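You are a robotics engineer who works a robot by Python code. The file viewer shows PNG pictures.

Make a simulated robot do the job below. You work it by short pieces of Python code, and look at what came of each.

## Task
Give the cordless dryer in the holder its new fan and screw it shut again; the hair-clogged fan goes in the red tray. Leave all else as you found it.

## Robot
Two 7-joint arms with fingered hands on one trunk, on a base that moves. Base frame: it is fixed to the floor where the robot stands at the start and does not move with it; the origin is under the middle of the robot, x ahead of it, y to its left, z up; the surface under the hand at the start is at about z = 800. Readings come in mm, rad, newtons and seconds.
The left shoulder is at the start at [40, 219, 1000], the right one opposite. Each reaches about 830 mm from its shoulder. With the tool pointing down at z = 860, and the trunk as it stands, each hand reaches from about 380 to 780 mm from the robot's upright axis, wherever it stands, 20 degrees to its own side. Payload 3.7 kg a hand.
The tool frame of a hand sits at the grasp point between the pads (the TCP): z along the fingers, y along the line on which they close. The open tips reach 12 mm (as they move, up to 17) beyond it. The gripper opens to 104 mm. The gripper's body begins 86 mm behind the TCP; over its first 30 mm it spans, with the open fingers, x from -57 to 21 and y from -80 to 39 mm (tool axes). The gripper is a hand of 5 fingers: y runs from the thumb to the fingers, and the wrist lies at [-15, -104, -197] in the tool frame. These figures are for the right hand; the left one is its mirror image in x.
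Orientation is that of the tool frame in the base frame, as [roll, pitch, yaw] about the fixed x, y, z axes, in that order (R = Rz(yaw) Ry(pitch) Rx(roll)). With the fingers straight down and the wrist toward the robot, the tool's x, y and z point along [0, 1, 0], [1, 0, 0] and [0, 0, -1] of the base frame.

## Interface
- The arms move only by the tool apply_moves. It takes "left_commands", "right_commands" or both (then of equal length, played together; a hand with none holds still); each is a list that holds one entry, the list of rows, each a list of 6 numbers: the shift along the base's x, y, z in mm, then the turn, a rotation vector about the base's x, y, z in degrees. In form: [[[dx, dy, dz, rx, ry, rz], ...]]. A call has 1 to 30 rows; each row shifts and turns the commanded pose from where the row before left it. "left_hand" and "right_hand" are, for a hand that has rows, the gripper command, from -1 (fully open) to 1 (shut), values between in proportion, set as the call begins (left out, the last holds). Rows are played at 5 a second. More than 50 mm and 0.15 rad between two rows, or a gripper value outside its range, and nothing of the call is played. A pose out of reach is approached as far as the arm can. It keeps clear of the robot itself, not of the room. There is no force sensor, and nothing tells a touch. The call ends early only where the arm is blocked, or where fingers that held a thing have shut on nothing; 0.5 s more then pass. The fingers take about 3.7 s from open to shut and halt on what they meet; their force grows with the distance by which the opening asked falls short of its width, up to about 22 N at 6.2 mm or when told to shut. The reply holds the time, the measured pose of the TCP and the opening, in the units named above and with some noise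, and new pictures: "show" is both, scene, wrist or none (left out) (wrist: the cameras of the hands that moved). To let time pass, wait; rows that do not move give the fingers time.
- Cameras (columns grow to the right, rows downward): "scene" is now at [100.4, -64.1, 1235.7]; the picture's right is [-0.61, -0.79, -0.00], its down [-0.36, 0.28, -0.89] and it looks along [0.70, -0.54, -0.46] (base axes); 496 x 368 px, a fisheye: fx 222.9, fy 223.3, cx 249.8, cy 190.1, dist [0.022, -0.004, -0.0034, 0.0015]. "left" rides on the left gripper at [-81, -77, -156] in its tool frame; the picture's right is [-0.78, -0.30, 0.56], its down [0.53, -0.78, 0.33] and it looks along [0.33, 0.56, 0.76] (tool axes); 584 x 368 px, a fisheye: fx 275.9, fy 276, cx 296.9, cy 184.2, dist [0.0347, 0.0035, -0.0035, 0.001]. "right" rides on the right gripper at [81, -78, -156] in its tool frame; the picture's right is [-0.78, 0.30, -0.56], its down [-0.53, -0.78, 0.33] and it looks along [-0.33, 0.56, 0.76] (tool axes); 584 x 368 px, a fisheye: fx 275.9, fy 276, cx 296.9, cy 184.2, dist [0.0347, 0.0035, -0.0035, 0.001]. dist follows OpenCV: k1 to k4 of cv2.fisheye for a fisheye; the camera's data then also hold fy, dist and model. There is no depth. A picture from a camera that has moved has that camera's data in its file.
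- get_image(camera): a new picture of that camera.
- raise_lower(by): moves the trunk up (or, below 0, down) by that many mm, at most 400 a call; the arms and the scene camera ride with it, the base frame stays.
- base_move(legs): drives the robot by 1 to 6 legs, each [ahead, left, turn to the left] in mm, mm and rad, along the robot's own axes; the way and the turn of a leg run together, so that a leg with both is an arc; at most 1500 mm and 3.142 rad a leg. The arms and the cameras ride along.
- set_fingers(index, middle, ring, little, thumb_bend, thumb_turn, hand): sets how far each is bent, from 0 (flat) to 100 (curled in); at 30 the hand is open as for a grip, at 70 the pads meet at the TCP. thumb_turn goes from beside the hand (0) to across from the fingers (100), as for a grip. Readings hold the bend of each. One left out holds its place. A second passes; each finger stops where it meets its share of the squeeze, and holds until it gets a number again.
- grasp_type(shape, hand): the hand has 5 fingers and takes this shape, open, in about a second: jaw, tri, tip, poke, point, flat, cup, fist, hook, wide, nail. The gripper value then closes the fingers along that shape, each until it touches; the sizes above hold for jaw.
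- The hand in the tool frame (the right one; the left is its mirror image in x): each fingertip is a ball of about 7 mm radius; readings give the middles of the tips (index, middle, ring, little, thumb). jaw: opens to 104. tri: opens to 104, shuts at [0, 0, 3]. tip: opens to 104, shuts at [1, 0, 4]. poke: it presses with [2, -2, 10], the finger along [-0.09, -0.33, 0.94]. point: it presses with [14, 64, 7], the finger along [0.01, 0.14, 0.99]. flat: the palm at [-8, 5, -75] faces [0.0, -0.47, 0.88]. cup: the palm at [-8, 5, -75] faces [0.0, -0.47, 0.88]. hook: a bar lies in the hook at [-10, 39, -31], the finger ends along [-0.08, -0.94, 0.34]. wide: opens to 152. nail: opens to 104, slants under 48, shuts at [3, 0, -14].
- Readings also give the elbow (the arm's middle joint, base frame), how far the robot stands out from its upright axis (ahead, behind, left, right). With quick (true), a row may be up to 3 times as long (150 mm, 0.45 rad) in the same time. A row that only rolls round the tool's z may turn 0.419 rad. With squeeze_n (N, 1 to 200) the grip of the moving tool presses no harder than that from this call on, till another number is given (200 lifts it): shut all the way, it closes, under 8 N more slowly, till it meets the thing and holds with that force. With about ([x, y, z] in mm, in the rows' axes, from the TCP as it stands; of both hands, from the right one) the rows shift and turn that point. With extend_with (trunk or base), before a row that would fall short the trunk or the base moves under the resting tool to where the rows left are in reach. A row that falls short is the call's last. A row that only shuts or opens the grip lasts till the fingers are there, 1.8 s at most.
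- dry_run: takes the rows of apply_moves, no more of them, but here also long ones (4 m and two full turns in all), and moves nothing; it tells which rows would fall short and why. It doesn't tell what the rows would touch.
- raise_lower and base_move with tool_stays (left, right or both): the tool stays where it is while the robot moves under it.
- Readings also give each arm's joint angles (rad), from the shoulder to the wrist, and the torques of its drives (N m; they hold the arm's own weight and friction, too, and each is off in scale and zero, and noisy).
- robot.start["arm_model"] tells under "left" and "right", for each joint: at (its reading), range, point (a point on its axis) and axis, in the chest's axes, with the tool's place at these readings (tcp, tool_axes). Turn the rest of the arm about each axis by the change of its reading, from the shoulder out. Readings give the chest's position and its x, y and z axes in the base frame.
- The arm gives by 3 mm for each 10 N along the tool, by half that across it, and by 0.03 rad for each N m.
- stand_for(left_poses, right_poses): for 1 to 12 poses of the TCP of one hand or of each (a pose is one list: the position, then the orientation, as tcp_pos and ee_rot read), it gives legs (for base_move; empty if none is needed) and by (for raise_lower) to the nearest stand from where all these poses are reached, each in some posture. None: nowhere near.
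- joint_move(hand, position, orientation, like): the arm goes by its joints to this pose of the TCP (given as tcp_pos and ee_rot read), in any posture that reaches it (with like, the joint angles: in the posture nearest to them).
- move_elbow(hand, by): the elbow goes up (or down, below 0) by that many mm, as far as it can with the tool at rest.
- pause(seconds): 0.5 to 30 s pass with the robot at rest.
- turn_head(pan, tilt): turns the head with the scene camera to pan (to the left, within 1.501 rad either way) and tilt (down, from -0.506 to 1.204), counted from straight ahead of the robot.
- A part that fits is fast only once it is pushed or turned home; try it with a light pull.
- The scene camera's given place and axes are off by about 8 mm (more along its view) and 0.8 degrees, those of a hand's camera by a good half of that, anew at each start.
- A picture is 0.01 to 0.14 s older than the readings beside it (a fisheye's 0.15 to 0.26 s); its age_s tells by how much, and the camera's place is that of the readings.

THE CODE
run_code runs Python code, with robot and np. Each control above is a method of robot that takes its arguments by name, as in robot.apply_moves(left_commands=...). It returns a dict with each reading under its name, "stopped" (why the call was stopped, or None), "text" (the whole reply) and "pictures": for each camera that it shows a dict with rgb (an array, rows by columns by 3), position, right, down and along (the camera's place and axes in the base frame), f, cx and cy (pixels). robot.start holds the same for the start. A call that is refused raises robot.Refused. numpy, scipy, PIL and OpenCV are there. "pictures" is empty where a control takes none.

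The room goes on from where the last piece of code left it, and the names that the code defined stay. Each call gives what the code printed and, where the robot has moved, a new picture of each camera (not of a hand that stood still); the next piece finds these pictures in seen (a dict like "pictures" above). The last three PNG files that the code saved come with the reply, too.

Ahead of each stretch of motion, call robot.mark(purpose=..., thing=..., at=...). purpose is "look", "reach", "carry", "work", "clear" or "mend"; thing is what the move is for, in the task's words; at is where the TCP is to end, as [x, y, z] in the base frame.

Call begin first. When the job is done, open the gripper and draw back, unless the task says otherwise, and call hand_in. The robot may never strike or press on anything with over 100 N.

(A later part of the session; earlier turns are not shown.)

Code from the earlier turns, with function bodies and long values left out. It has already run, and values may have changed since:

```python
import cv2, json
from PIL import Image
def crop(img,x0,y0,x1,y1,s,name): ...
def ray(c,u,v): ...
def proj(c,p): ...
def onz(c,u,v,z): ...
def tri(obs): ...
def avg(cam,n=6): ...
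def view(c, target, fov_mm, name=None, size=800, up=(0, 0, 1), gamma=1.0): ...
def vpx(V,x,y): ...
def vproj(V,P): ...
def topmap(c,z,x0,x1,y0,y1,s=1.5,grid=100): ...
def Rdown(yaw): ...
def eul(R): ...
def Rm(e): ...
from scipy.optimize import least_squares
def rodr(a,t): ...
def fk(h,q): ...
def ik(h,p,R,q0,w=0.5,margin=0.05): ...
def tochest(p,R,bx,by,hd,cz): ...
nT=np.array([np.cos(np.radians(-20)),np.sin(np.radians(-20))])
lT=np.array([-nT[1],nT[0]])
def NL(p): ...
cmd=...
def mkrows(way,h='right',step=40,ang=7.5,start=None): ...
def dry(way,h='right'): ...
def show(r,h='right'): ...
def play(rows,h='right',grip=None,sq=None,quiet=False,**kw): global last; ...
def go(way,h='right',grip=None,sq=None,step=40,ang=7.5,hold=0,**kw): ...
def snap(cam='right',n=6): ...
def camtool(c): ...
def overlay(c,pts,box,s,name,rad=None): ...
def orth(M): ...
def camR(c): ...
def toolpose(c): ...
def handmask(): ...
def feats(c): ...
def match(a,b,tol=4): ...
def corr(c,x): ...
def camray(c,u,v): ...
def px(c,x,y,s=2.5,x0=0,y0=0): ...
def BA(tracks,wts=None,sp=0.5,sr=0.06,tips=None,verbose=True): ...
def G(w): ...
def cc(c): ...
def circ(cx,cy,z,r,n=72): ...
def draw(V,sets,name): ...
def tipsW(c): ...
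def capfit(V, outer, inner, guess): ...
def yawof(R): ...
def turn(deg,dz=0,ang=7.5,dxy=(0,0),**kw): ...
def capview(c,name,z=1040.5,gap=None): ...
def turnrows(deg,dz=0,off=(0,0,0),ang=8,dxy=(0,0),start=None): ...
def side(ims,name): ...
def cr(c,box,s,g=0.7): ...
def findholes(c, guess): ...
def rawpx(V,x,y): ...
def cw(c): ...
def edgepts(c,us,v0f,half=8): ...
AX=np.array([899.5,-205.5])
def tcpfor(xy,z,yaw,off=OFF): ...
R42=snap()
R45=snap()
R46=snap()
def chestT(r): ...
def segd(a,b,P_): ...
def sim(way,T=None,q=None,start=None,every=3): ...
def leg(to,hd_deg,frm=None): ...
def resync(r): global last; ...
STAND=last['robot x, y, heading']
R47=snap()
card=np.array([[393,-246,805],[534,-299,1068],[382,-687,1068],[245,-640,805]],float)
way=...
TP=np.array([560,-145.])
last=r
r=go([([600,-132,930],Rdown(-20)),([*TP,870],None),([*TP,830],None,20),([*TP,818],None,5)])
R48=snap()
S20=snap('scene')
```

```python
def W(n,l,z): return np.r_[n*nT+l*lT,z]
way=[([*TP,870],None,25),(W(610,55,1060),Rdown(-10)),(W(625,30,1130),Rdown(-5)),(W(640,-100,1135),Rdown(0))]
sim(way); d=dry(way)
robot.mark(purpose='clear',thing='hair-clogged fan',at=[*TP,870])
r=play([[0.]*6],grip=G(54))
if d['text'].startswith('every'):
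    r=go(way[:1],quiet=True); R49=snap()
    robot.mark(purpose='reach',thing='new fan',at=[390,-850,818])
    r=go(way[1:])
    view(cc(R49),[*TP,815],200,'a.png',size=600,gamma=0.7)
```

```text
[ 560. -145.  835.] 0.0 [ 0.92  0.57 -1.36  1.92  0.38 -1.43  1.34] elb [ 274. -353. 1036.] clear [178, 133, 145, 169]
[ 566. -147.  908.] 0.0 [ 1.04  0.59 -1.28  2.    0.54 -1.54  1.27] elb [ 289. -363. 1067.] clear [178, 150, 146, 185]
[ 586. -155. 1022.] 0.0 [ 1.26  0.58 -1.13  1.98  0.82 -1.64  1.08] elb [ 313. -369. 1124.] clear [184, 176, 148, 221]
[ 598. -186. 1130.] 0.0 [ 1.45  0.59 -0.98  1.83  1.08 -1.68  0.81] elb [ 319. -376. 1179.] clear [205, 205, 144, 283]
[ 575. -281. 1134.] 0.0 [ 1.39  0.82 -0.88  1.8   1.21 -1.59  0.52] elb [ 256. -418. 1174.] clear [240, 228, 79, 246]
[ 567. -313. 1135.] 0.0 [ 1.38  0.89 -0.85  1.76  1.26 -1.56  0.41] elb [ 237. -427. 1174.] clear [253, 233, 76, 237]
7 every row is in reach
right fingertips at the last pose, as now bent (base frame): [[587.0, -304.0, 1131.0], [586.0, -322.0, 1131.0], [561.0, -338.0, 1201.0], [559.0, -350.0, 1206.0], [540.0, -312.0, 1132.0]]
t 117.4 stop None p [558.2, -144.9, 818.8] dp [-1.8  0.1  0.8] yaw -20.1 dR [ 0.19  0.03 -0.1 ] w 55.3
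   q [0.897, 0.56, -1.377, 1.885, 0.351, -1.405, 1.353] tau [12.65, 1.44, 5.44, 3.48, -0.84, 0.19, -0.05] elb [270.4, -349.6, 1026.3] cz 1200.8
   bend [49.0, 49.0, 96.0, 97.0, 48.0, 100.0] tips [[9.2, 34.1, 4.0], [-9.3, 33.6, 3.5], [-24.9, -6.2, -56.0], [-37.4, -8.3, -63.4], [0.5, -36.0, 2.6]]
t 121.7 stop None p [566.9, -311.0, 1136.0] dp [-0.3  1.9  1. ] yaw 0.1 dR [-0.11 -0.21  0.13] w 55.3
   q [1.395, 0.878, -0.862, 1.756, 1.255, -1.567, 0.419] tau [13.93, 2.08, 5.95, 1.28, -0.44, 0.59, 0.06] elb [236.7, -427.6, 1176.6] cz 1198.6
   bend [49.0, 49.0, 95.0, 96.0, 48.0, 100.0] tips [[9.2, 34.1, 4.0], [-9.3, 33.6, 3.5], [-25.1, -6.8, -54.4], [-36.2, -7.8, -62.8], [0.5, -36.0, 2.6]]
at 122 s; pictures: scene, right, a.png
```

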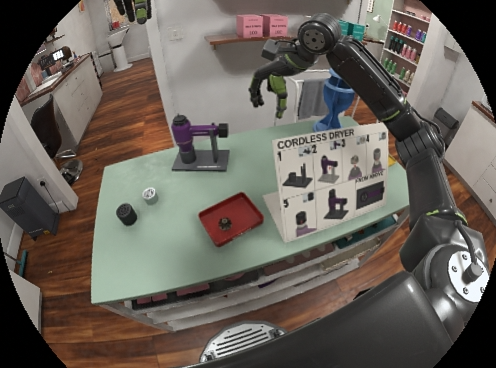

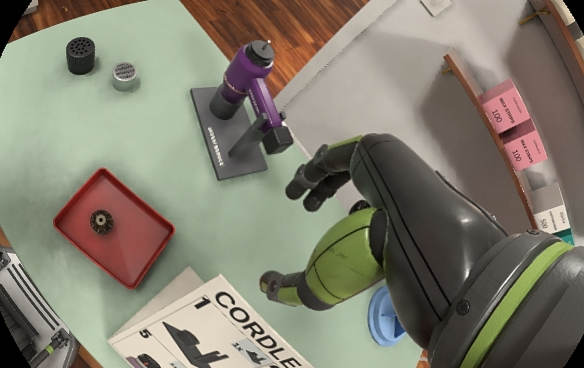

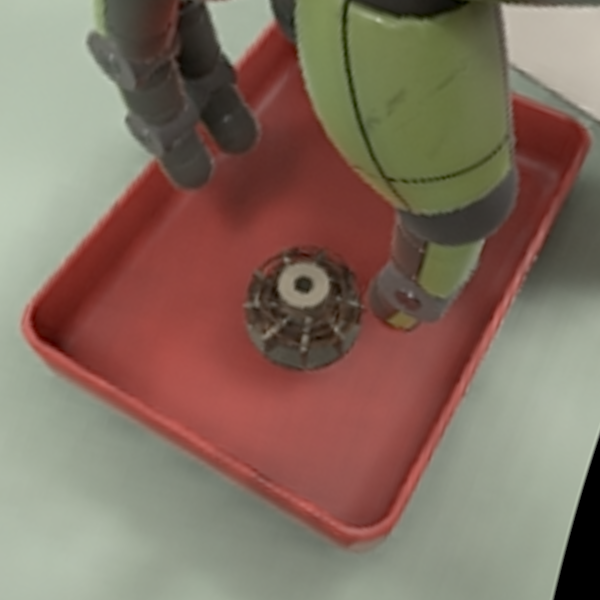

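```python
R50=snap()
robot.mark(purpose='reach',thing='new fan',at=[390,-850,818])
r=robot.base_move(legs=[leg(102*nT-436*lT,-19)]); print(r['stopped'],r['robot x, y, heading']); resync(r); show(r)
R51=snap(); S21=snap('scene'); L2=avg('left')
V51=view(cc(R51),[390,-850,810],200,'a.png',gamma=0.9)
view(cc(R50),[*AX,1005],100,'b.png',size=500,gamma=0.7);
```

```text
None [-55.2, -450.3, -0.324]
t 125.3 stop None p [370.8, -845.3, 1135.8] dp [0. 0. 0.] yaw 0.0 dR [0. 0. 0.] w 55.3
   q [1.396, 0.873, -0.864, 1.756, 1.253, -1.569, 0.422] tau [14.4, 1.54, 6.16, 1.42, -0.39, 0.64, -0.01] elb [40.4, -956.9, 1176.1] cz 1198.9
   bend [49.0, 49.0, 95.0, 96.0, 48.0, 100.0] tips [[9.2, 34.1, 4.0], [-9.3, 33.6, 3.5], [-25.1, -6.8, -54.4], [-36.2, -7.8, -62.8], [0.5, -36.0, 2.6]]
at 125 s; pictures: scene, right, left, a.png, b.png
```

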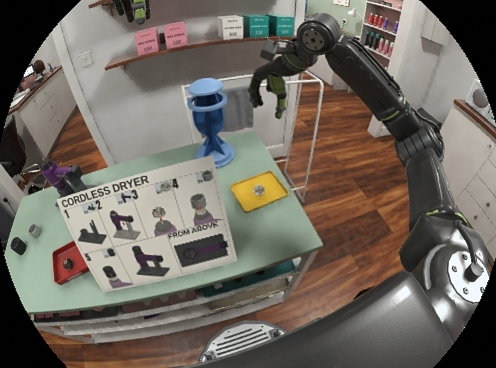

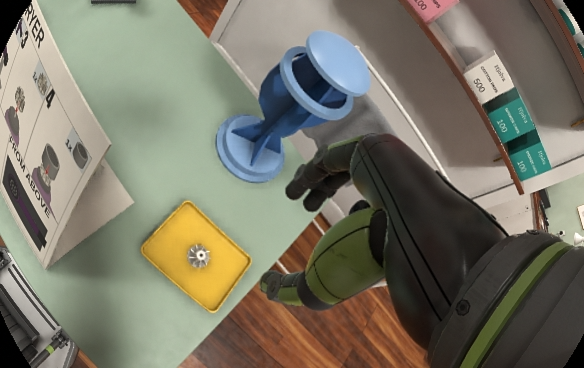

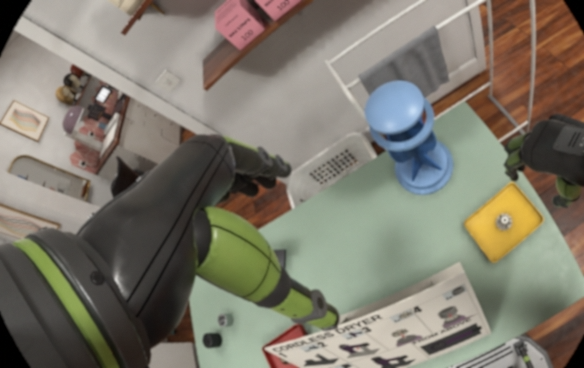

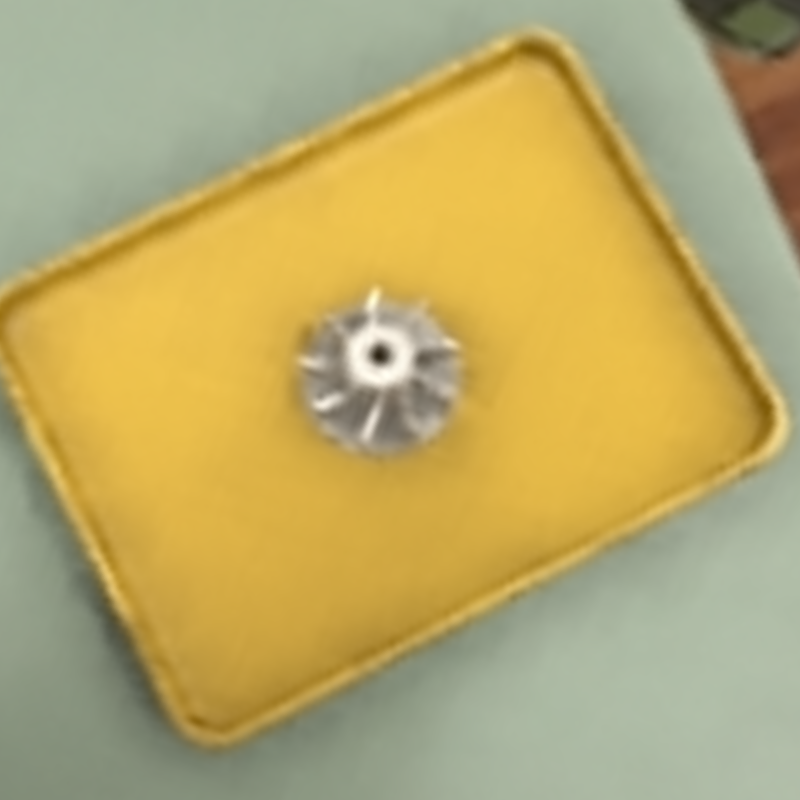

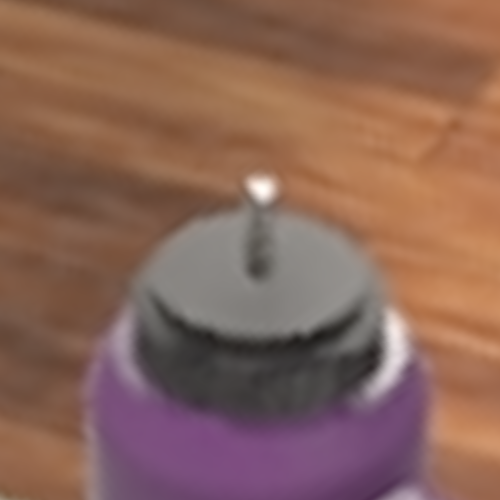

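```python
NF=onz(*vpx(V51,380,355),828); print(NF)
for q in [(378,286),(458,346),(366,441),(313,406),(299,362)]:
    b=onz(*vpx(V51,*q),821)-NF; print(np.round(np.hypot(*b[:2]),1),np.round(np.degrees(np.arctan2(b[1],b[0]))%40,1),end=' | ')
way=[([NF[0]+1,NF[1],950],None),([NF[0]+1,NF[1],868],None,30)]
sim(way); d=dry(way)
if d['text'].startswith('every'):
    robot.mark(purpose='reach',thing='new fan',at=[NF[0],NF[1],818])
    r=go(way); R52=snap()
    V52=view(cc(R52),[NF[0],NF[1],815],70,'a.png',gamma=1)
```

```text
[ 397.87137948 -850.59919708  828.        ]
19.9 0.7 | 19.6 1.7 | 20.0 9.1 | 19.7 2.6 | 20.0 8.2 | [ 376. -846. 1099.] 0.0 [ 1.31  0.89 -0.89  1.78  1.21 -1.48  0.42] elb [  34. -964. 1156.] clear [436, 307, 162, 219]
[ 393. -850.  987.] 0.0 [ 1.1   0.89 -0.96  1.75  1.06 -1.24  0.42] elb [  20. -960. 1112.] clear [432, 232, 170, 129]
[ 399. -851.  895.] 0.0 [ 0.94  0.86 -1.02  1.67  0.93 -1.04  0.41] elb [  13. -950. 1078.] clear [425, 201, 182, 100]
[ 399. -851.  868.] 0.0 [ 0.9   0.85 -1.04  1.63  0.9  -0.98  0.41] elb [  11. -946. 1067.] clear [422, 199, 185, 98]
5 every row is in reach
right fingertips at the last pose, as now bent (base frame): [[433.0, -842.0, 864.0], [433.0, -860.0, 864.0], [392.0, -876.0, 923.0], [391.0, -888.0, 930.0], [363.0, -851.0, 865.0]]
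t 127.3 stop None p [398.8, -850.6, 868.6] dp [-0.1 -0.   0.6] yaw 0.0 dR [-0.    0.11 -0.  ] w 55.3
   q [0.888, 0.853, -1.019, 1.639, 0.902, -0.991, 0.4] tau [12.96, 4.83, 6.79, 3.61, -0.44, 0.64, 0.02] elb [10.4, -938.3, 1067.1] cz 1198.7
   bend [49.0, 49.0, 95.0, 96.0, 48.0, 100.0] tips [[9.2, 34.1, 4.0], [-9.3, 33.6, 3.5], [-25.1, -6.8, -54.4], [-36.2, -7.8, -62.8], [0.5, -36.0, 2.6]]
at 127 s; pictures: scene, right, a.png
```

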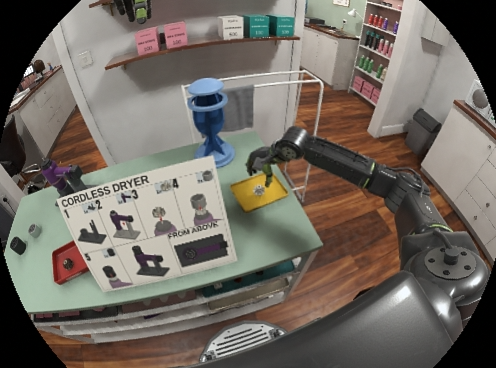

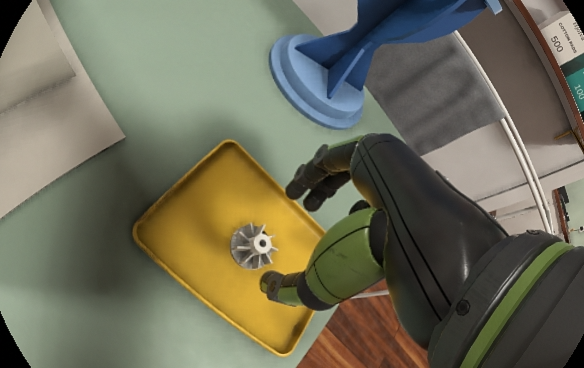

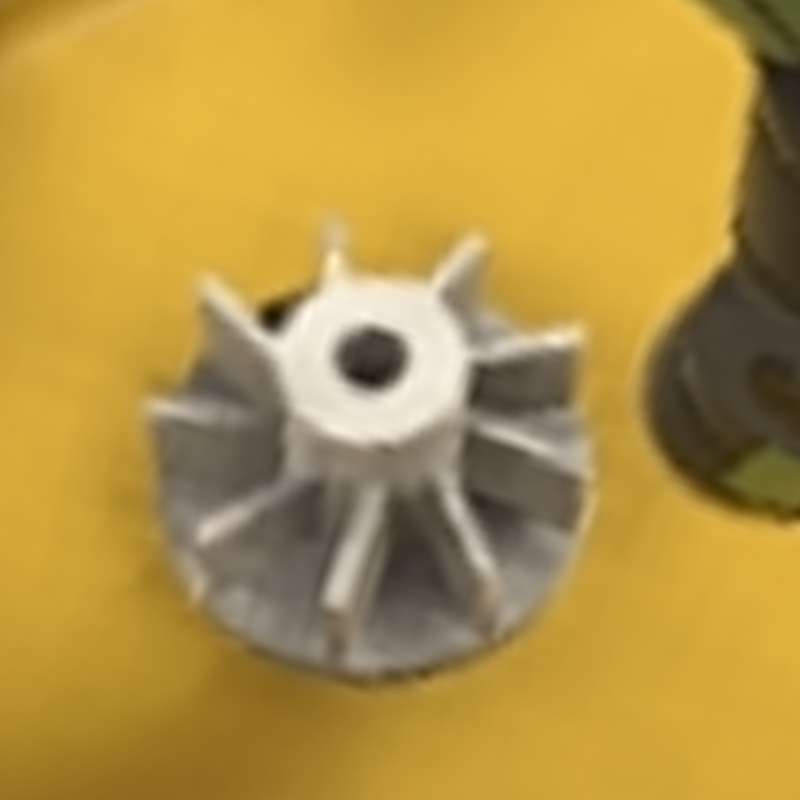

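```python
print(tri([vpx(V51,380,355),vpx(V52,373,357)]))
V49=view(cc(R49),[*TP,815],200,size=600)
o=onz(*vpx(V49,303.5,285),828); print('old in tool',R49['cmd'][1].T@(o-R49['cmd'][0]))
hub=onz(*vpx(V52,373,357),828); print('new',hub,R52['cmd'][1].T@(hub-R52['cmd'][0]))
tipsB=[(336,216),(480,236),(584,333),(586,470),(494,585),(334,610),(198,542),(146,407),(203,278)]
def f(x):
    out=list(vproj(V52,[x[0],x[1],828])-[373,357])
    for k,q in enumerate(tipsB):
        a=np.radians(x[4]-40*k); out+=list((vproj(V52,[x[0]+x[3]*np.cos(a),x[1]+x[3]*np.sin(a),x[2]])-q)*0.5)
    return np.array(out)
s=least_squares(f,[hub[0],hub[1],821,19,-35]); print(s.x,np.abs(s.fun).max())
x=s.x
draw(V52,[circ(x[0],x[1],828,8),circ(x[0],x[1],x[2],x[3]),circ(x[0],x[1],803,19.5)],'a.png');
```

```text
(array([ 401.36352229, -852.23841693,  815.95093934]), [array([-0.1, -0.5]), array([0.2, 1.1])])
old in tool [ 0.32731162 -2.07843835 42.        ]
new [ 397.40821642 -846.9555846   828.        ] [ 3.68390858 -1.60610416 39.99082401]
[ 397.42427661 -846.93947981  819.59844922   19.38678705  -35.33210462] 2.1004819467570996
at 127 s; pictures: a.png
```

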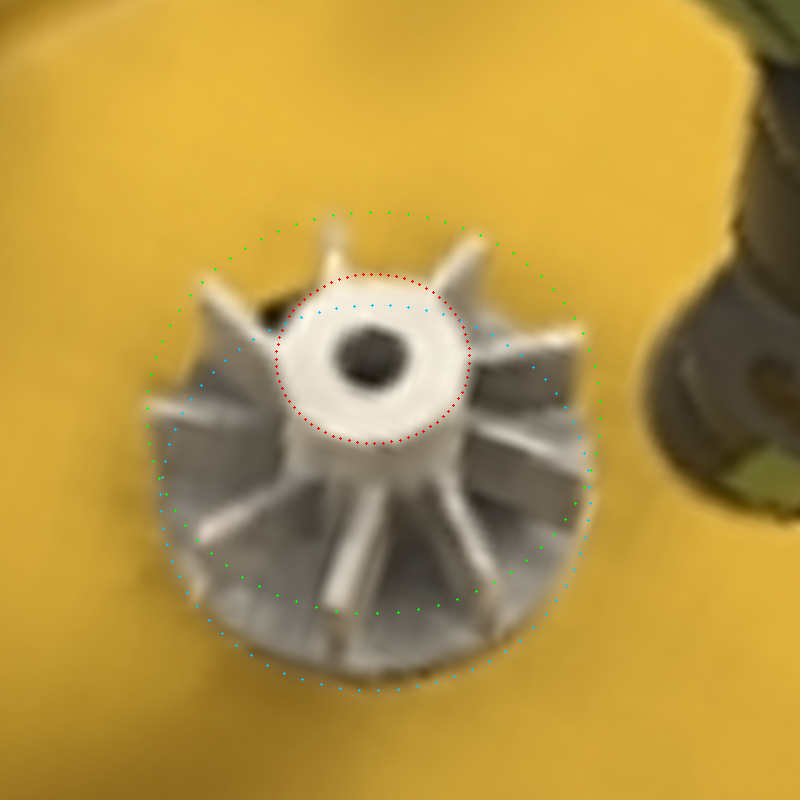

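```python
pG,RG=tcpfor([397.5,-847.2],817.5,4.5,(0.3,-1.6))
robot.mark(purpose='reach',thing='new fan',at=list(pG))
r=go([(pG+[0,0,25],RG,15),(pG,RG,9)])
R53=snap()
def toolcam(c):
    # camera in a frame fixed to the tool: origin TCP, axes as the base's with the tool at yaw 0 (X=tool y, Y=tool x, Z=up)
    d=dict(c.get('raw',c)); d.pop('raw',None); d['cmd']=[np.zeros(3),Rdown(0)]; return cc(d)
def tview(c,z=0,fov=70,size=700,g=0.8): return view(toolcam(c),[0,0,z],fov,size=size,gamma=g)
side([draw(tview(c),[circ(-1.6,0.3,10,8),circ(-1.6,0.3,1.6,19.3),circ(-1.6,0.3,-14,19)],None) for c in [R42,R53]],'a.png')
```

```text
t 129.4 stop None p [399.4, -848.6, 817.2] dp [ 0.3 -1.2 -0.3] yaw 4.4 dR [ 0.12 -0.08 -0.08] w 55.3
   q [0.824, 0.813, -1.045, 1.527, 0.929, -0.859, 0.262] tau [14.32, 4.35, 6.6, 3.31, -0.19, 0.74, -0.02] elb [9.2, -931.2, 1050.9] cz 1198.7
   bend [49.0, 49.0, 95.0, 96.0, 48.0, 100.0] tips [[9.2, 34.1, 4.0], [-9.3, 33.6, 3.5], [-25.1, -6.8, -54.4], [-36.2, -7.8, -62.8], [0.5, -36.0, 2.6]]
at 129 s; pictures: scene, right, a.png
```

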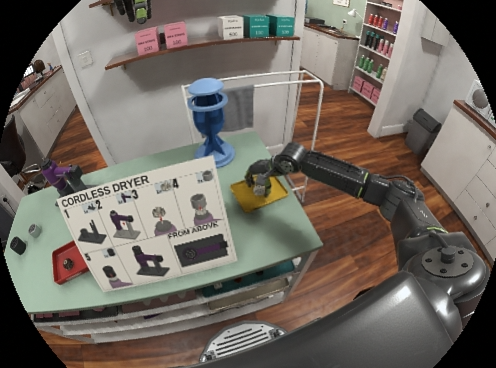

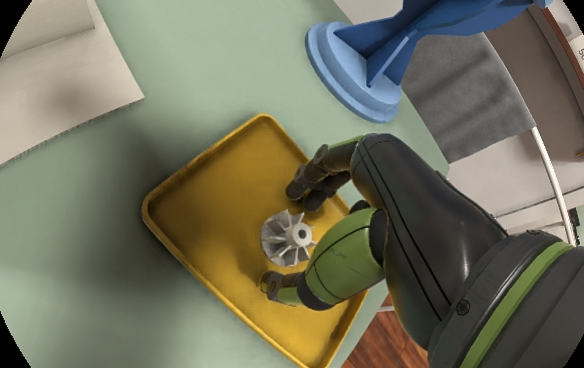

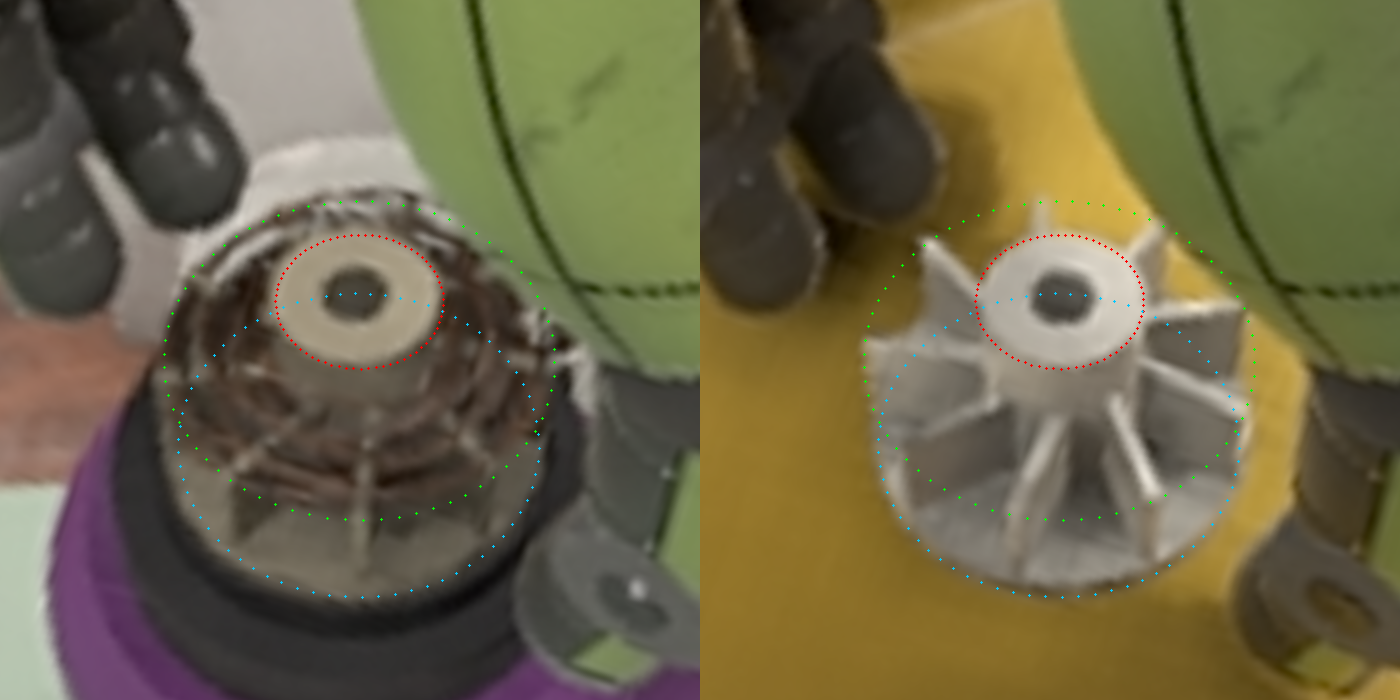

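```python
r=play([[0.]*6]*3,grip=1,sq=14)
R54=snap()
robot.mark(purpose='carry',thing='new fan',at=[*AX,1016])
r=go([(pG+[0,0,16],None,8),(pG+[0,0,60],None,22)])
R55=snap(n=10)
side([draw(tview(c),[circ(-1.6,0.3,10,8),circ(-1.6,0.3,1.6,19.3),circ(-1.6,0.3,-14,19)],None) for c in [R54,R55]],'a.png')
```

```text
t 131.5 stop None p [399.6, -848.4, 817.4] dp [ 0.5 -1.  -0.1] yaw 4.4 dR [ 0.12 -0.08 -0.08] w 30.2
   q [0.824, 0.813, -1.045, 1.527, 0.929, -0.859, 0.262] tau [13.37, 4.85, 6.4, 3.57, -0.24, 0.69, 0.02] elb [9.2, -931.2, 1050.9] cz 1198.7
   bend [59.0, 58.0, 100.0, 100.0, 57.0, 100.0] tips [[8.6, 21.3, 4.6], [-9.3, 22.1, 3.4], [-25.4, -7.1, -63.3], [-36.0, -5.1, -67.5], [0.4, -25.0, 3.4]]
t 133.0 stop None p [398.7, -847.7, 877.8] dp [-0.4 -0.3  0.3] yaw 4.4 dR [ 0.12 -0.08 -0.08] w 30.2
   q [0.918, 0.862, -1.03, 1.627, 0.991, -0.979, 0.291] tau [13.58, 4.68, 6.82, 2.98, -0.22, 0.82, -0.02] elb [11.4, -944.3, 1076.3] cz 1200.4
   bend [60.0, 59.0, 100.0, 100.0, 57.0, 100.0] tips [[8.6, 21.3, 4.6], [-9.3, 22.1, 3.4], [-26.3, -5.1, -64.4], [-36.8, -4.7, -69.6], [0.4, -25.0, 3.4]]
at 133 s; pictures: scene, right, a.png
```

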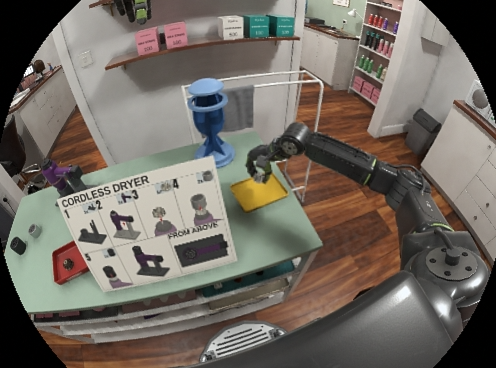

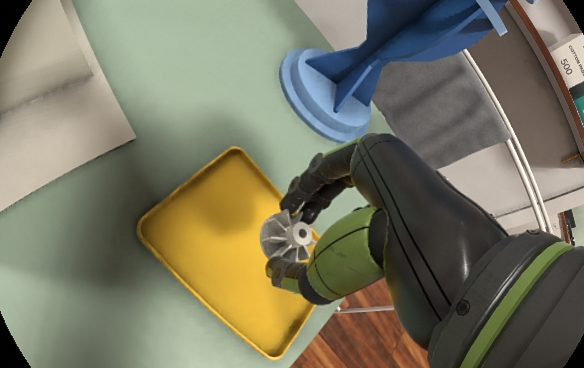

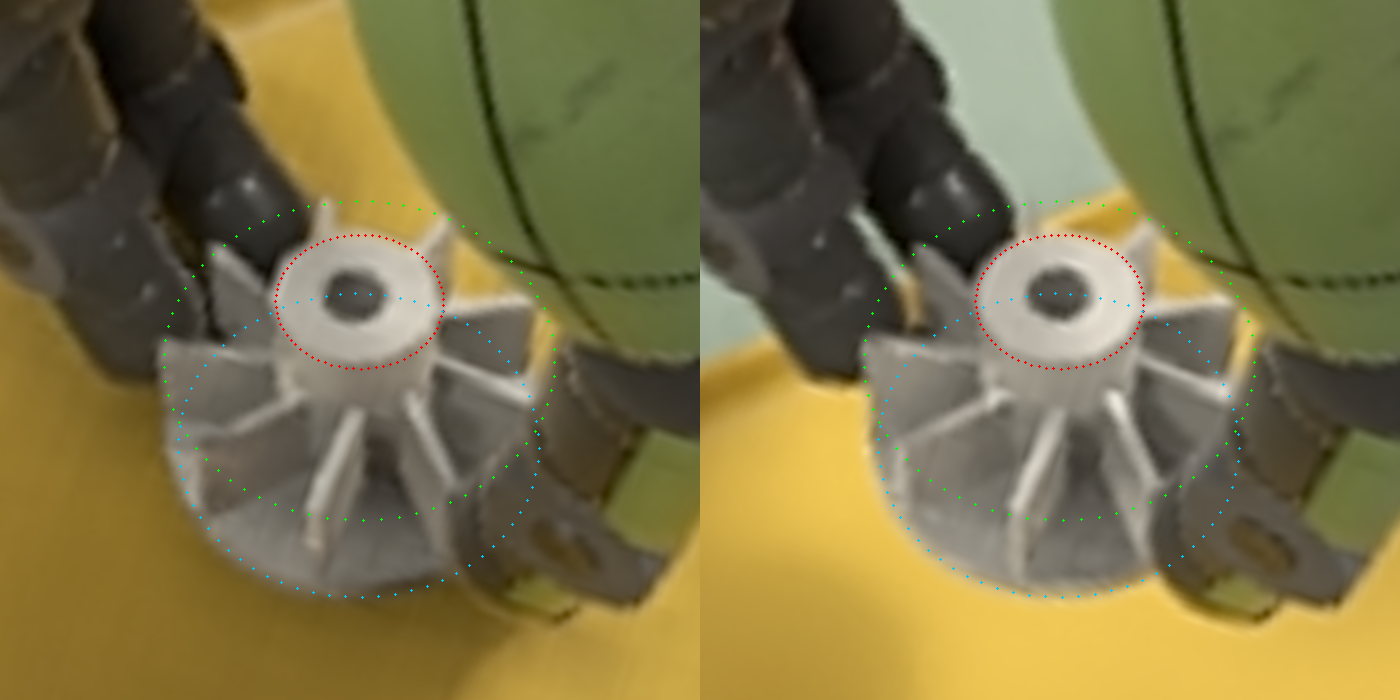

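```python
robot.mark(purpose='carry',thing='new fan',at=[*AX,1016])
way=[(pG+[0,0,335],Rdown(0))]
d=dry(way)
if d['text'].startswith('every'):
    r=go(way)
    if not r['stopped']:
        r=robot.base_move(legs=[leg(85*nT+125*lT,5)]); print(r['stopped'],r['robot x, y, heading'],NL(r['robot x, y, heading'])); resync(r); show(r)
        way=[([830,-180,1085],Rdown(19))]; sim(way); dry(way)
```

```text
2 every row is in reach
right fingertips at the last pose, as now bent (base frame): [[420.0, -839.0, 1149.0], [421.0, -857.0, 1149.0], [394.0, -873.0, 1218.0], [394.0, -885.0, 1223.0], [374.0, -848.0, 1150.0]]
t 135.4 stop None p [399.6, -848.1, 1155.1] dp [ 0.5 -0.7  2.6] yaw -0.2 dR [ 0.06 -0.03 -0.16] w 30.2
   q [1.464, 0.785, -0.88, 1.604, 1.237, -1.588, 0.361] tau [14.91, 1.73, 6.05, 1.53, -0.44, 0.74, 0.06] elb [68.0, -945.3, 1185.9] cz 1198.5
   bend [60.0, 59.0, 100.0, 100.0, 57.0, 100.0] tips [[8.6, 21.3, 4.6], [-9.3, 22.1, 3.4], [-26.3, -5.1, -64.4], [-36.8, -4.7, -69.6], [0.4, -25.0, 3.4]]
None [115.4, 86.6, 0.097] [ 79. 121.   0.]
t 139.2 stop None p [695.3, -95.1, 1154.9] dp [0. 0. 0.] yaw 23.7 dR [0. 0. 0.] w 30.2
   q [1.464, 0.785, -0.88, 1.604, 1.237, -1.588, 0.361] tau [14.66, 1.6, 6.34, 1.63, -0.3, 0.75, -0.08] elb [432.1, -315.9, 1190.0] cz 1198.5
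   bend [60.0, 59.0, 100.0, 100.0, 57.0, 100.0] tips [[8.6, 21.3, 4.6], [-9.3, 22.1, 3.4], [-26.3, -5.1, -64.4], [-36.8, -4.7, -69.6], [0.4, -25.0, 3.4]]
[ 722. -112. 1141.] 0.0 [ 1.44  0.78 -0.89  1.49  1.22 -1.53  0.27] elb [ 434. -316. 1181.] clear [143, 143, 269, 316]
[ 803. -163. 1099.] 0.0 [ 1.45  0.68 -0.92  1.06  1.17 -1.36  0.01] elb [ 452. -289. 1179.] clear [137, 136, 280, 300]
[ 830. -180. 1085.] 0.0 [ 1.47  0.61 -0.92  0.85  1.17 -1.3  -0.11] elb [ 462. -270. 1185.] clear [140, 138, 290, 302]
2 every row is in reach
right fingertips at the last pose, as now bent (base frame): [[847.0, -165.0, 1081.0], [854.0, -181.0, 1081.0], [833.0, -205.0, 1150.0], [837.0, -217.0, 1155.0], [807.0, -188.0, 1082.0]]
at 139 s; pictures: scene, right, left
```

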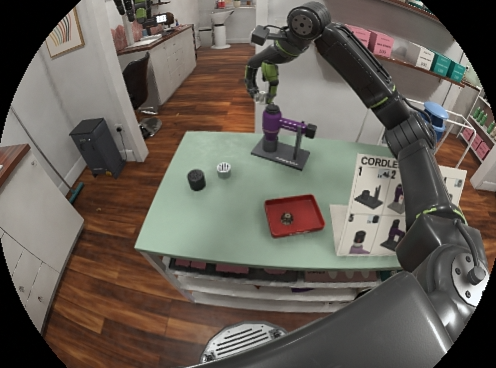

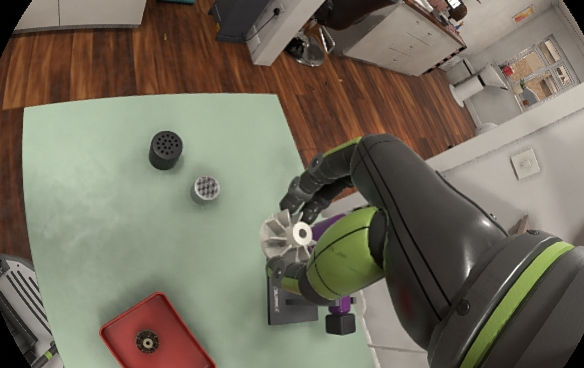

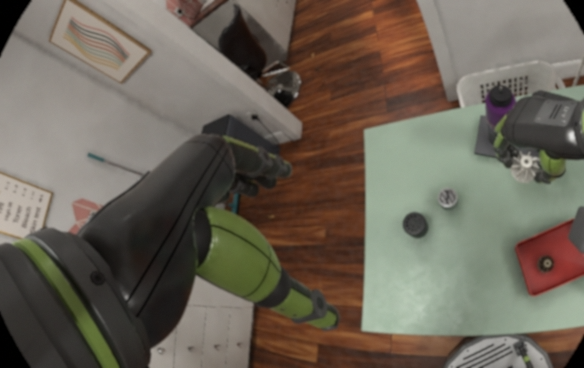

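```python
R56=snap()
a=onz(cc(R56),23,107.5,800); b=onz(cc(R56),277,95,800); print(a,b,NL(a))
if abs(NL(a)[0]-430)<12:
    robot.mark(purpose='carry',thing='new fan',at=[*AX,1016])
    r=go([([840,-185,1090],Rdown(20))])
    r=robot.base_move(legs=[leg([174,77],50)],tool_stays='right'); print(r['stopped'],r['robot x, y, heading'],NL(r['robot x, y, heading'])); show(r); resync(r)
    r=robot.turn_head(pan=-1.15,tilt=0.65); last=r; show(r)
```

```text
[583.82949184 344.13778653 800.        ] [1155.47777267  118.47595907  800.        ] [431. 523. 800.]
t 141.3 stop None p [839.9, -184.4, 1091.1] dp [-0.1  0.6  1.1] yaw 20.0 dR [-0.19  0.03  0.01] w 30.2
   q [1.506, 0.565, -0.901, 0.754, 1.155, -1.309, -0.185] tau [19.18, 0.78, 4.18, 4.11, -0.03, 0.6, 0.05] elb [465.7, -259.3, 1191.6] cz 1197.9
   bend [59.0, 59.0, 100.0, 100.0, 57.0, 100.0] tips [[8.6, 21.3, 4.6], [-9.3, 22.1, 3.4], [-26.3, -5.1, -64.4], [-36.8, -4.7, -69.6], [1.1, -24.5, 3.6]]
None [177.5, 75.4, 0.86] [141. 132.   1.]
t 148.2 stop None p [835.4, -192.8, 1090.8] dp [-4.6 -7.8  0.8] yaw 19.6 dR [ 0.02  0.29 -0.39] w 30.1
   q [1.159, 2.225, -1.176, 1.696, 1.794, -0.953, 0.049] tau [-1.19, 5.89, 7.5, -1.3, -0.06, 0.68, -0.04] elb [461.9, -332.1, 1277.2] cz 1199.7
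   bend [59.0, 59.0, 100.0, 100.0, 57.0, 100.0] tips [[8.6, 21.3, 4.6], [-9.3, 22.1, 3.4], [-26.3, -5.1, -64.4], [-36.8, -4.7, -69.6], [-0.3, -24.3, 3.1]]
t 149.7 stop None p [835.5, -192.8, 1090.7] dp [ 0.1  0.  -0.1] yaw 19.7 dR [0.11 0.04 0.11] w 30.1
   q [1.159, 2.225, -1.176, 1.696, 1.792, -0.953, 0.049] tau [-1.4, 6.68, 6.94, -1.33, -0.21, 0.75, 0.0] elb [461.9, -332.1, 1277.2] cz 1199.7
   bend [59.0, 59.0, 100.0, 100.0, 57.0, 100.0] tips [[8.6, 21.3, 4.6], [-9.3, 22.1, 3.4], [-26.3, -5.1, -64.4], [-36.8, -4.7, -69.6], [-0.3, -24.3, 3.1]]
at 150 s; pictures: scene, right, left
```

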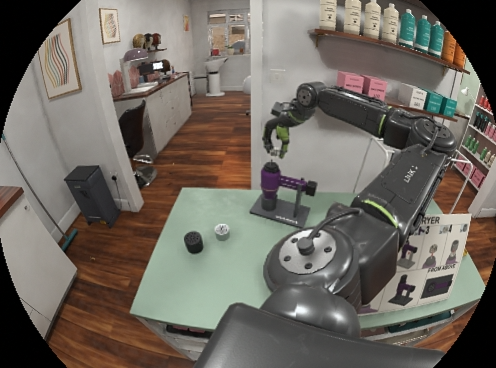

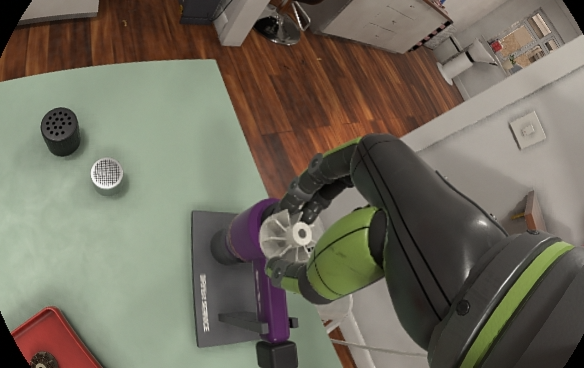

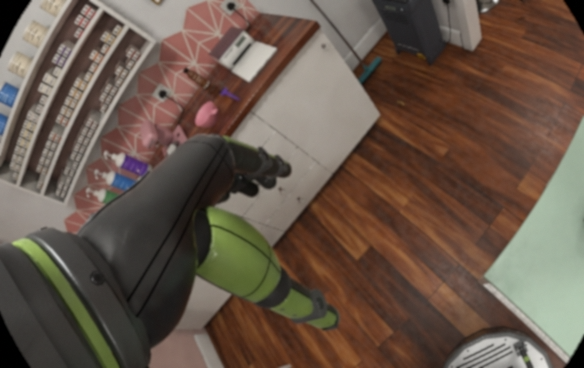

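```python
R57=snap(n=12)
def gridim(V,name,step=100):
    im=V['im'].copy()
    for k in range(0,V['size'],step):
        for j in range(0,V['size'],step): cv2.drawMarker(im,(k,j),(255,0,0),cv2.MARKER_CROSS,6,1)
    Image.fromarray(im).save(name)
T53=view(toolcam(R53),[-1.6,0.3,-3],50,size=1000,gamma=0.9); T57=view(toolcam(R57),[-1.6,0.3,-3],50,size=1000,gamma=1.5); T55=view(toolcam(R55),[-1.6,0.3,-3],50,size=1000,gamma=1.2)
gridim(T53,'a.png'); gridim(T55,'b.png'); gridim(T57,'c.png')
```

```text
at 150 s; pictures: a.png, b.png, c.png
```

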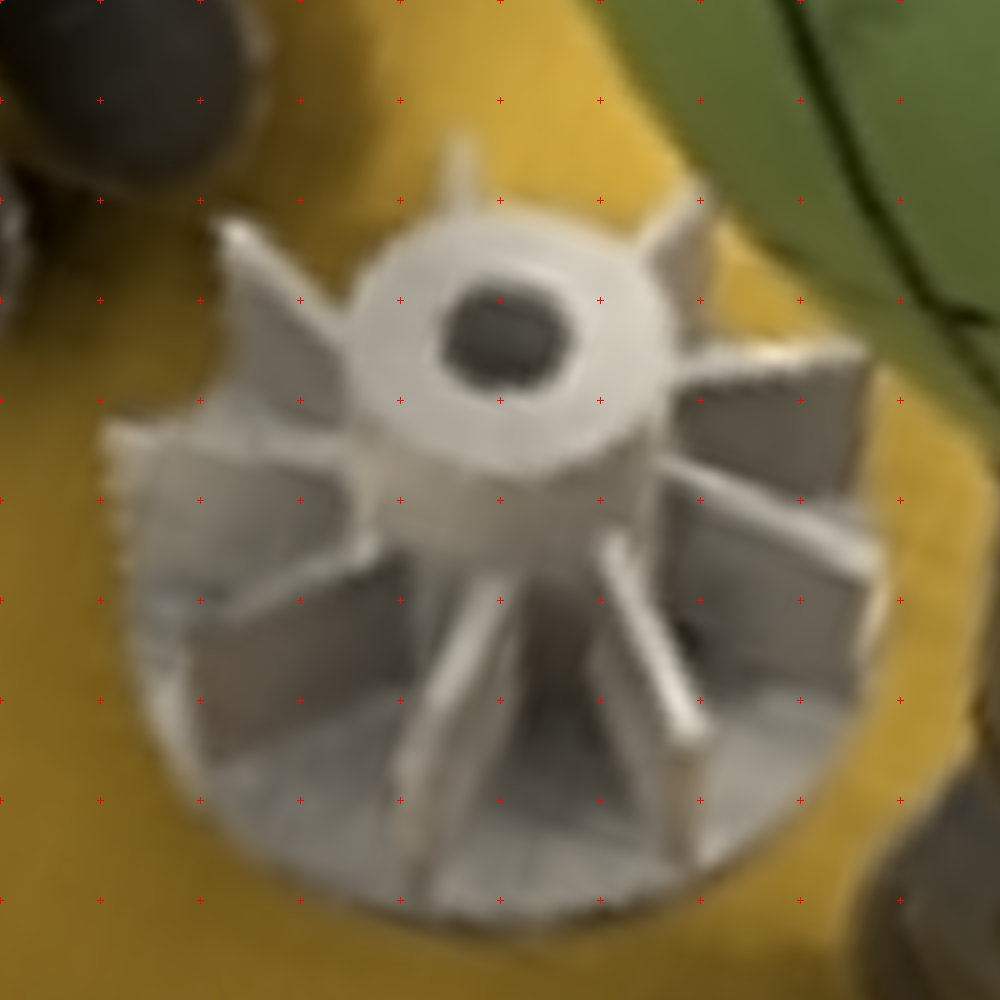

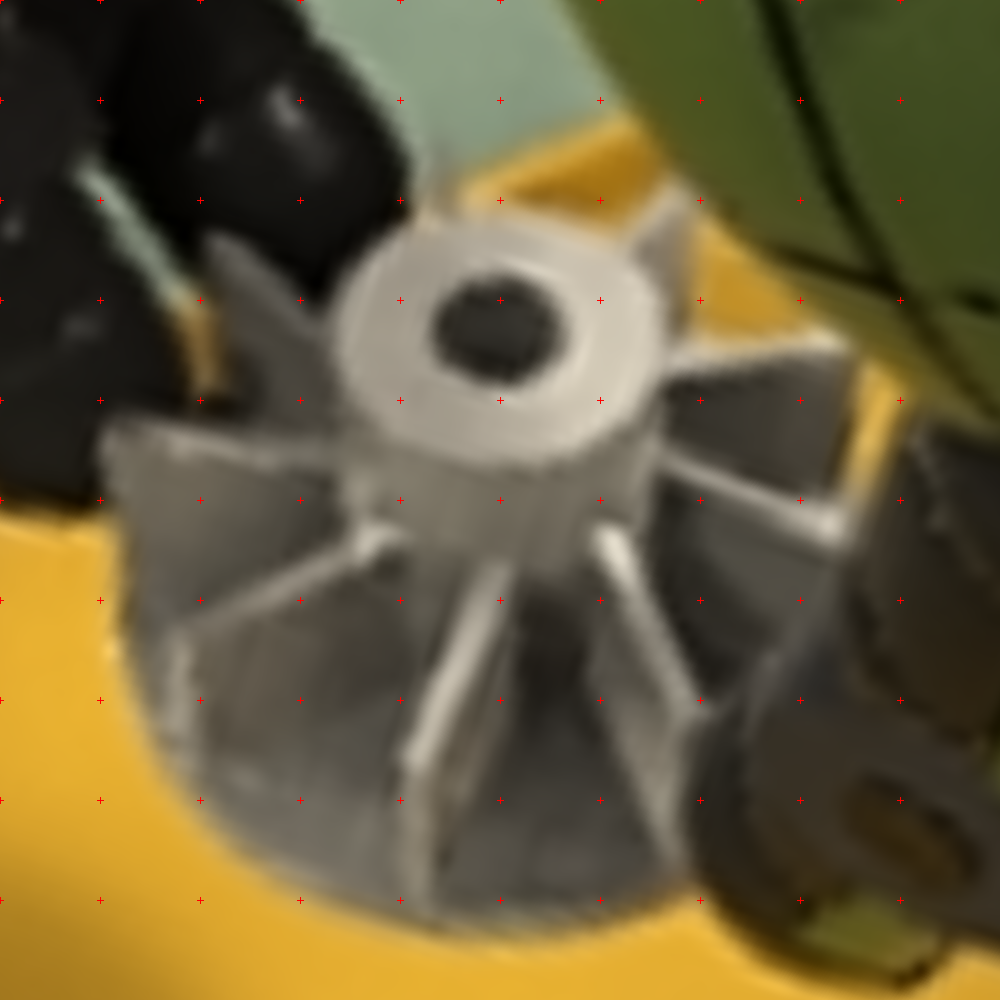

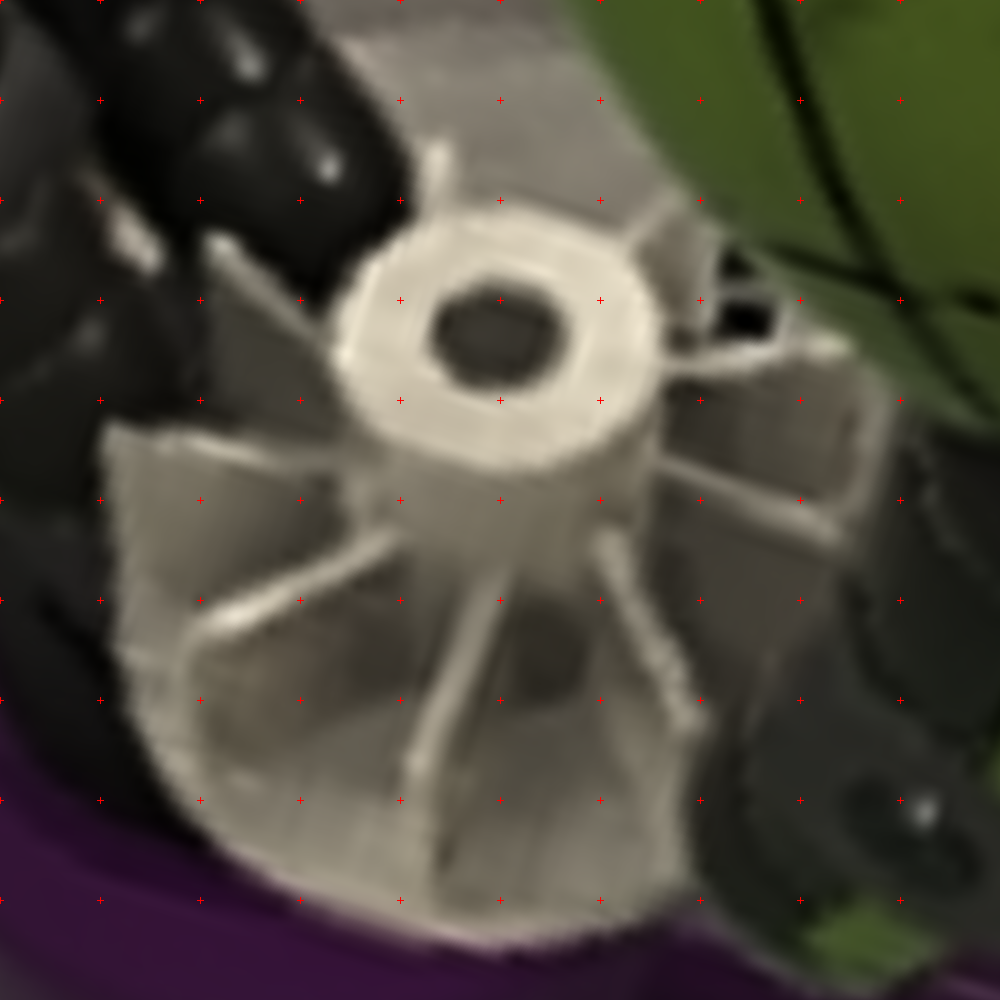

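```python
robot.mark(purpose='carry',thing='new fan',at=[898,-205.6,1017])
r=go([([898,-205.6,1070.5],Rdown(20),22)])
R58=snap(n=10); S22=snap('scene')
side([view(toolcam(c),[-1.6,0.3,-45],110,size=750,gamma=0.7)['im'] for c in [R46,R58]],'a.png')
```

```text
t 151.1 stop None p [900.8, -205.1, 1069.1] dp [ 2.8  0.5 -1.4] yaw 19.7 dR [ 0.06  0.18 -0.28] w 30.1
   q [1.147, 2.033, -1.187, 1.412, 1.803, -0.953, -0.084] tau [0.0, 7.7, 6.9, -0.51, -0.13, 0.77, 0.03] elb [511.6, -312.1, 1257.9] cz 1198.4
   bend [59.0, 59.0, 100.0, 100.0, 57.0, 100.0] tips [[8.6, 21.3, 4.6], [-9.3, 22.1, 3.4], [-26.3, -5.1, -64.4], [-36.8, -4.7, -69.6], [-0.3, -24.3, 3.1]]
at 151 s; pictures: scene, right, a.png
```

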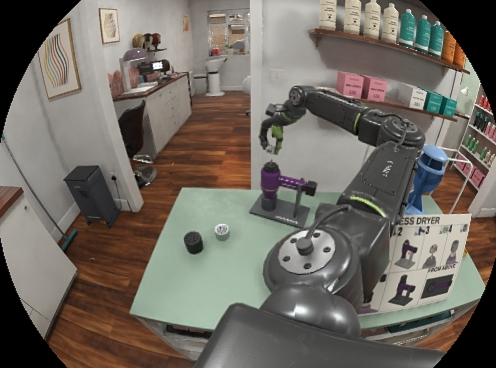

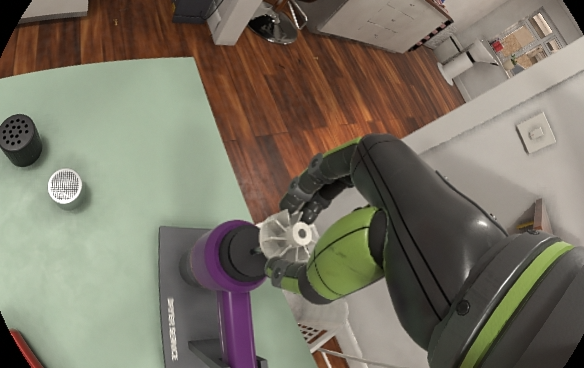

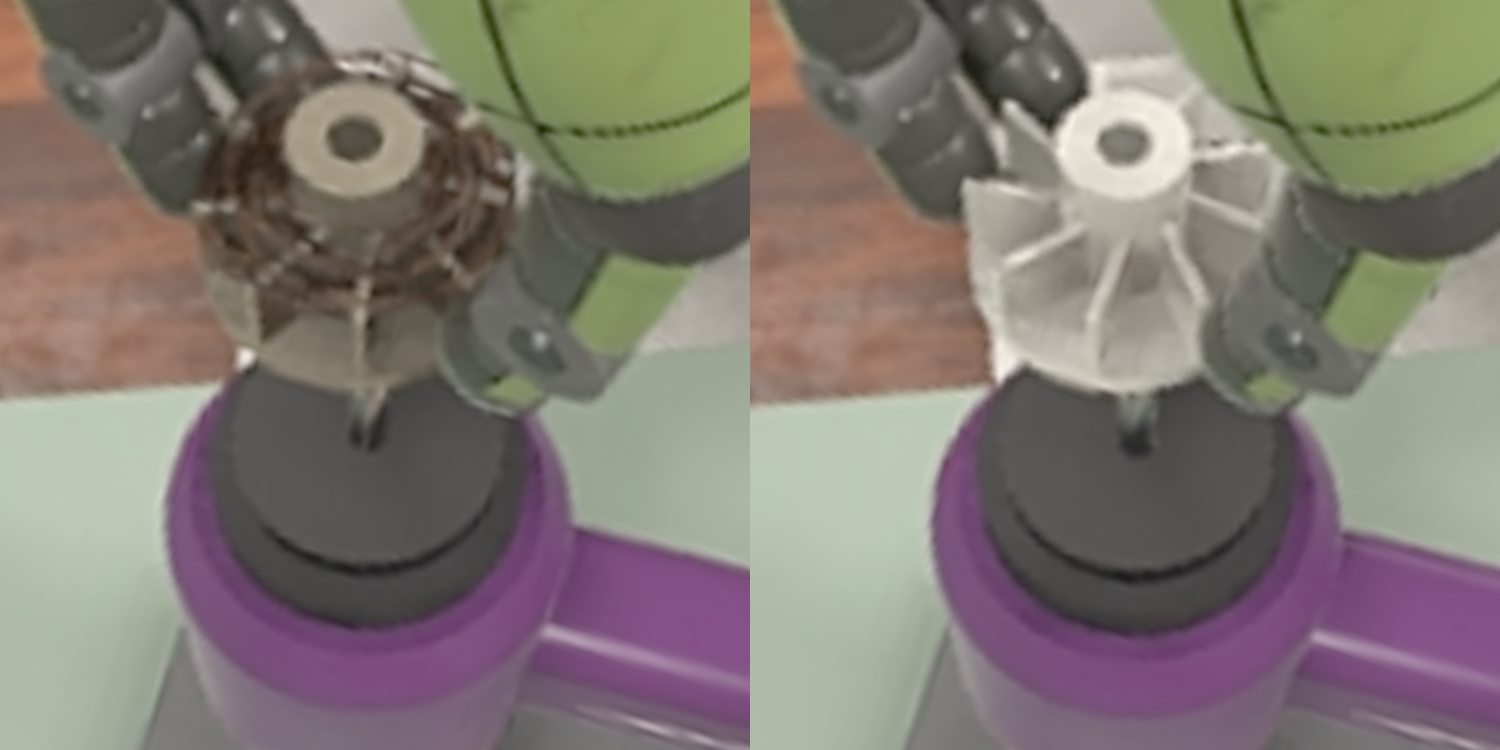

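```python
from scipy.ndimage import map_coordinates, gaussian_filter
def chan(c,kind):
    c=c.get('raw',c); f=c['rgbf']
    if kind=='p': 
        g=gaussian_filter(f,(0.4,0.4,0)); return np.clip(g[...,0]+g[...,2]-2*g[...,1],0,45)
    return gaussian_filter(f.mean(2),0.4)
AZ=np.degrees(np.arctan2(81,-77.5))  # azimuth of camera in toolcam frame
def edges(k,img,cen,r,angs,sign,span=2.5):
    out=[]; rr=np.arange(-span,span+.01,0.1)
    for a in np.radians(AZ+np.array(angs)):
        P_=cen+(r+rr)[:,None]*np.array([np.cos(a),np.sin(a),0]); uv=proj(k,P_)
        v=map_coordinates(img,[uv[:,1],uv[:,0]],order=1); g=sign*np.gradient(gaussian_filter(v,3)); i=np.argmax(g)
        lo,hi=max(0,i-7),min(len(g),i+8); w=np.clip(g[lo:hi]-0.4*g[i],0,None)
        if g[i]>0.25 and 0<i<len(g)-1: out.append((uv[lo:hi]*w[:,None]).sum(0)/w.sum())
    return np.array(out)
def fitc(c,model,x0,zfix=None,span=2.5,ret=False):
    k=toolcam(c); x=np.array(x0,float); ims={q:chan(c,q) for q in set(m[2] for m in model)}
    for it in range(3):
        E=[edges(k,ims[m[2]],x+[0,0,m[1]],m[0],m[4],m[3],span if it==0 else 1.5) for m in model]
        D=[np.array([ray(k,*u) for u in e]).reshape(-1,3) for e in E]
        def parts(x):
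            return [np.linalg.norm((k['position']+d*((x[2]+m[1]-k['position'][2])/d[:,2])[:,None])[:,:2]-x[:2],axis=1)-m[0] for d,m in zip(D,model)]
        f=lambda x: np.r_[np.concatenate(parts(x)),0 if zfix is None else (x[2]-zfix)*3]
        x=least_squares(f,x,loss='soft_l1',f_scale=0.3).x
    info=[(len(p),round(float(np.median(p)),2),round(float(np.std(p)),2)) for p in parts(x)]
    if ret:
        return x,info,[k['position']+d*((x[2]+m[1]-k['position'][2])/d[:,2])[:,None] for d,m in zip(D,model)]
    return np.round(x,2),info
ar=lambda a,b:list(np.arange(a,b,3.))
DM=[[22.3,0,'g',-1,ar(-45,30)],[26,-14,'p',1,ar(-65,35)],[35,-20,'p',-1,ar(-105,-75)]]
ims=[]
for c,z in [(R46,-69),(R58,-68),(R45,-33)]:
    m=DM if z>-50 else [DM[0],[26,-14,'p',1,ar(-65,65)],[35,-20,'p',-1,ar(-105,-75)+ar(90,110)]]
    x,info,pts=fitc(c,m,[-1.5,0.5,z],span=3,ret=True); print(np.round(x,2),info)
    ims.append(draw(view(toolcam(c),[-1.6,0.3,z-5],85,size=520,gamma=0.7),pts+[circ(x[0],x[1],x[2]+q[1],q[0],36) for q in m],None))
side(ims,'a.png')
```

```text
[  1.48  -1.06 -74.04] [(25, -0.94, 0.08), (44, 0.24, 0.15), (17, -0.23, 0.36)]
[ -2.12  -1.8  -71.78] [(25, -0.91, 0.06), (44, 0.21, 0.13), (17, -0.28, 0.43)]
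[ -2.61   1.7  -27.96] [(25, -0.64, 0.25), (34, 0.53, 0.3), (10, -0.84, 0.36)]
at 151 s; pictures: a.png
```

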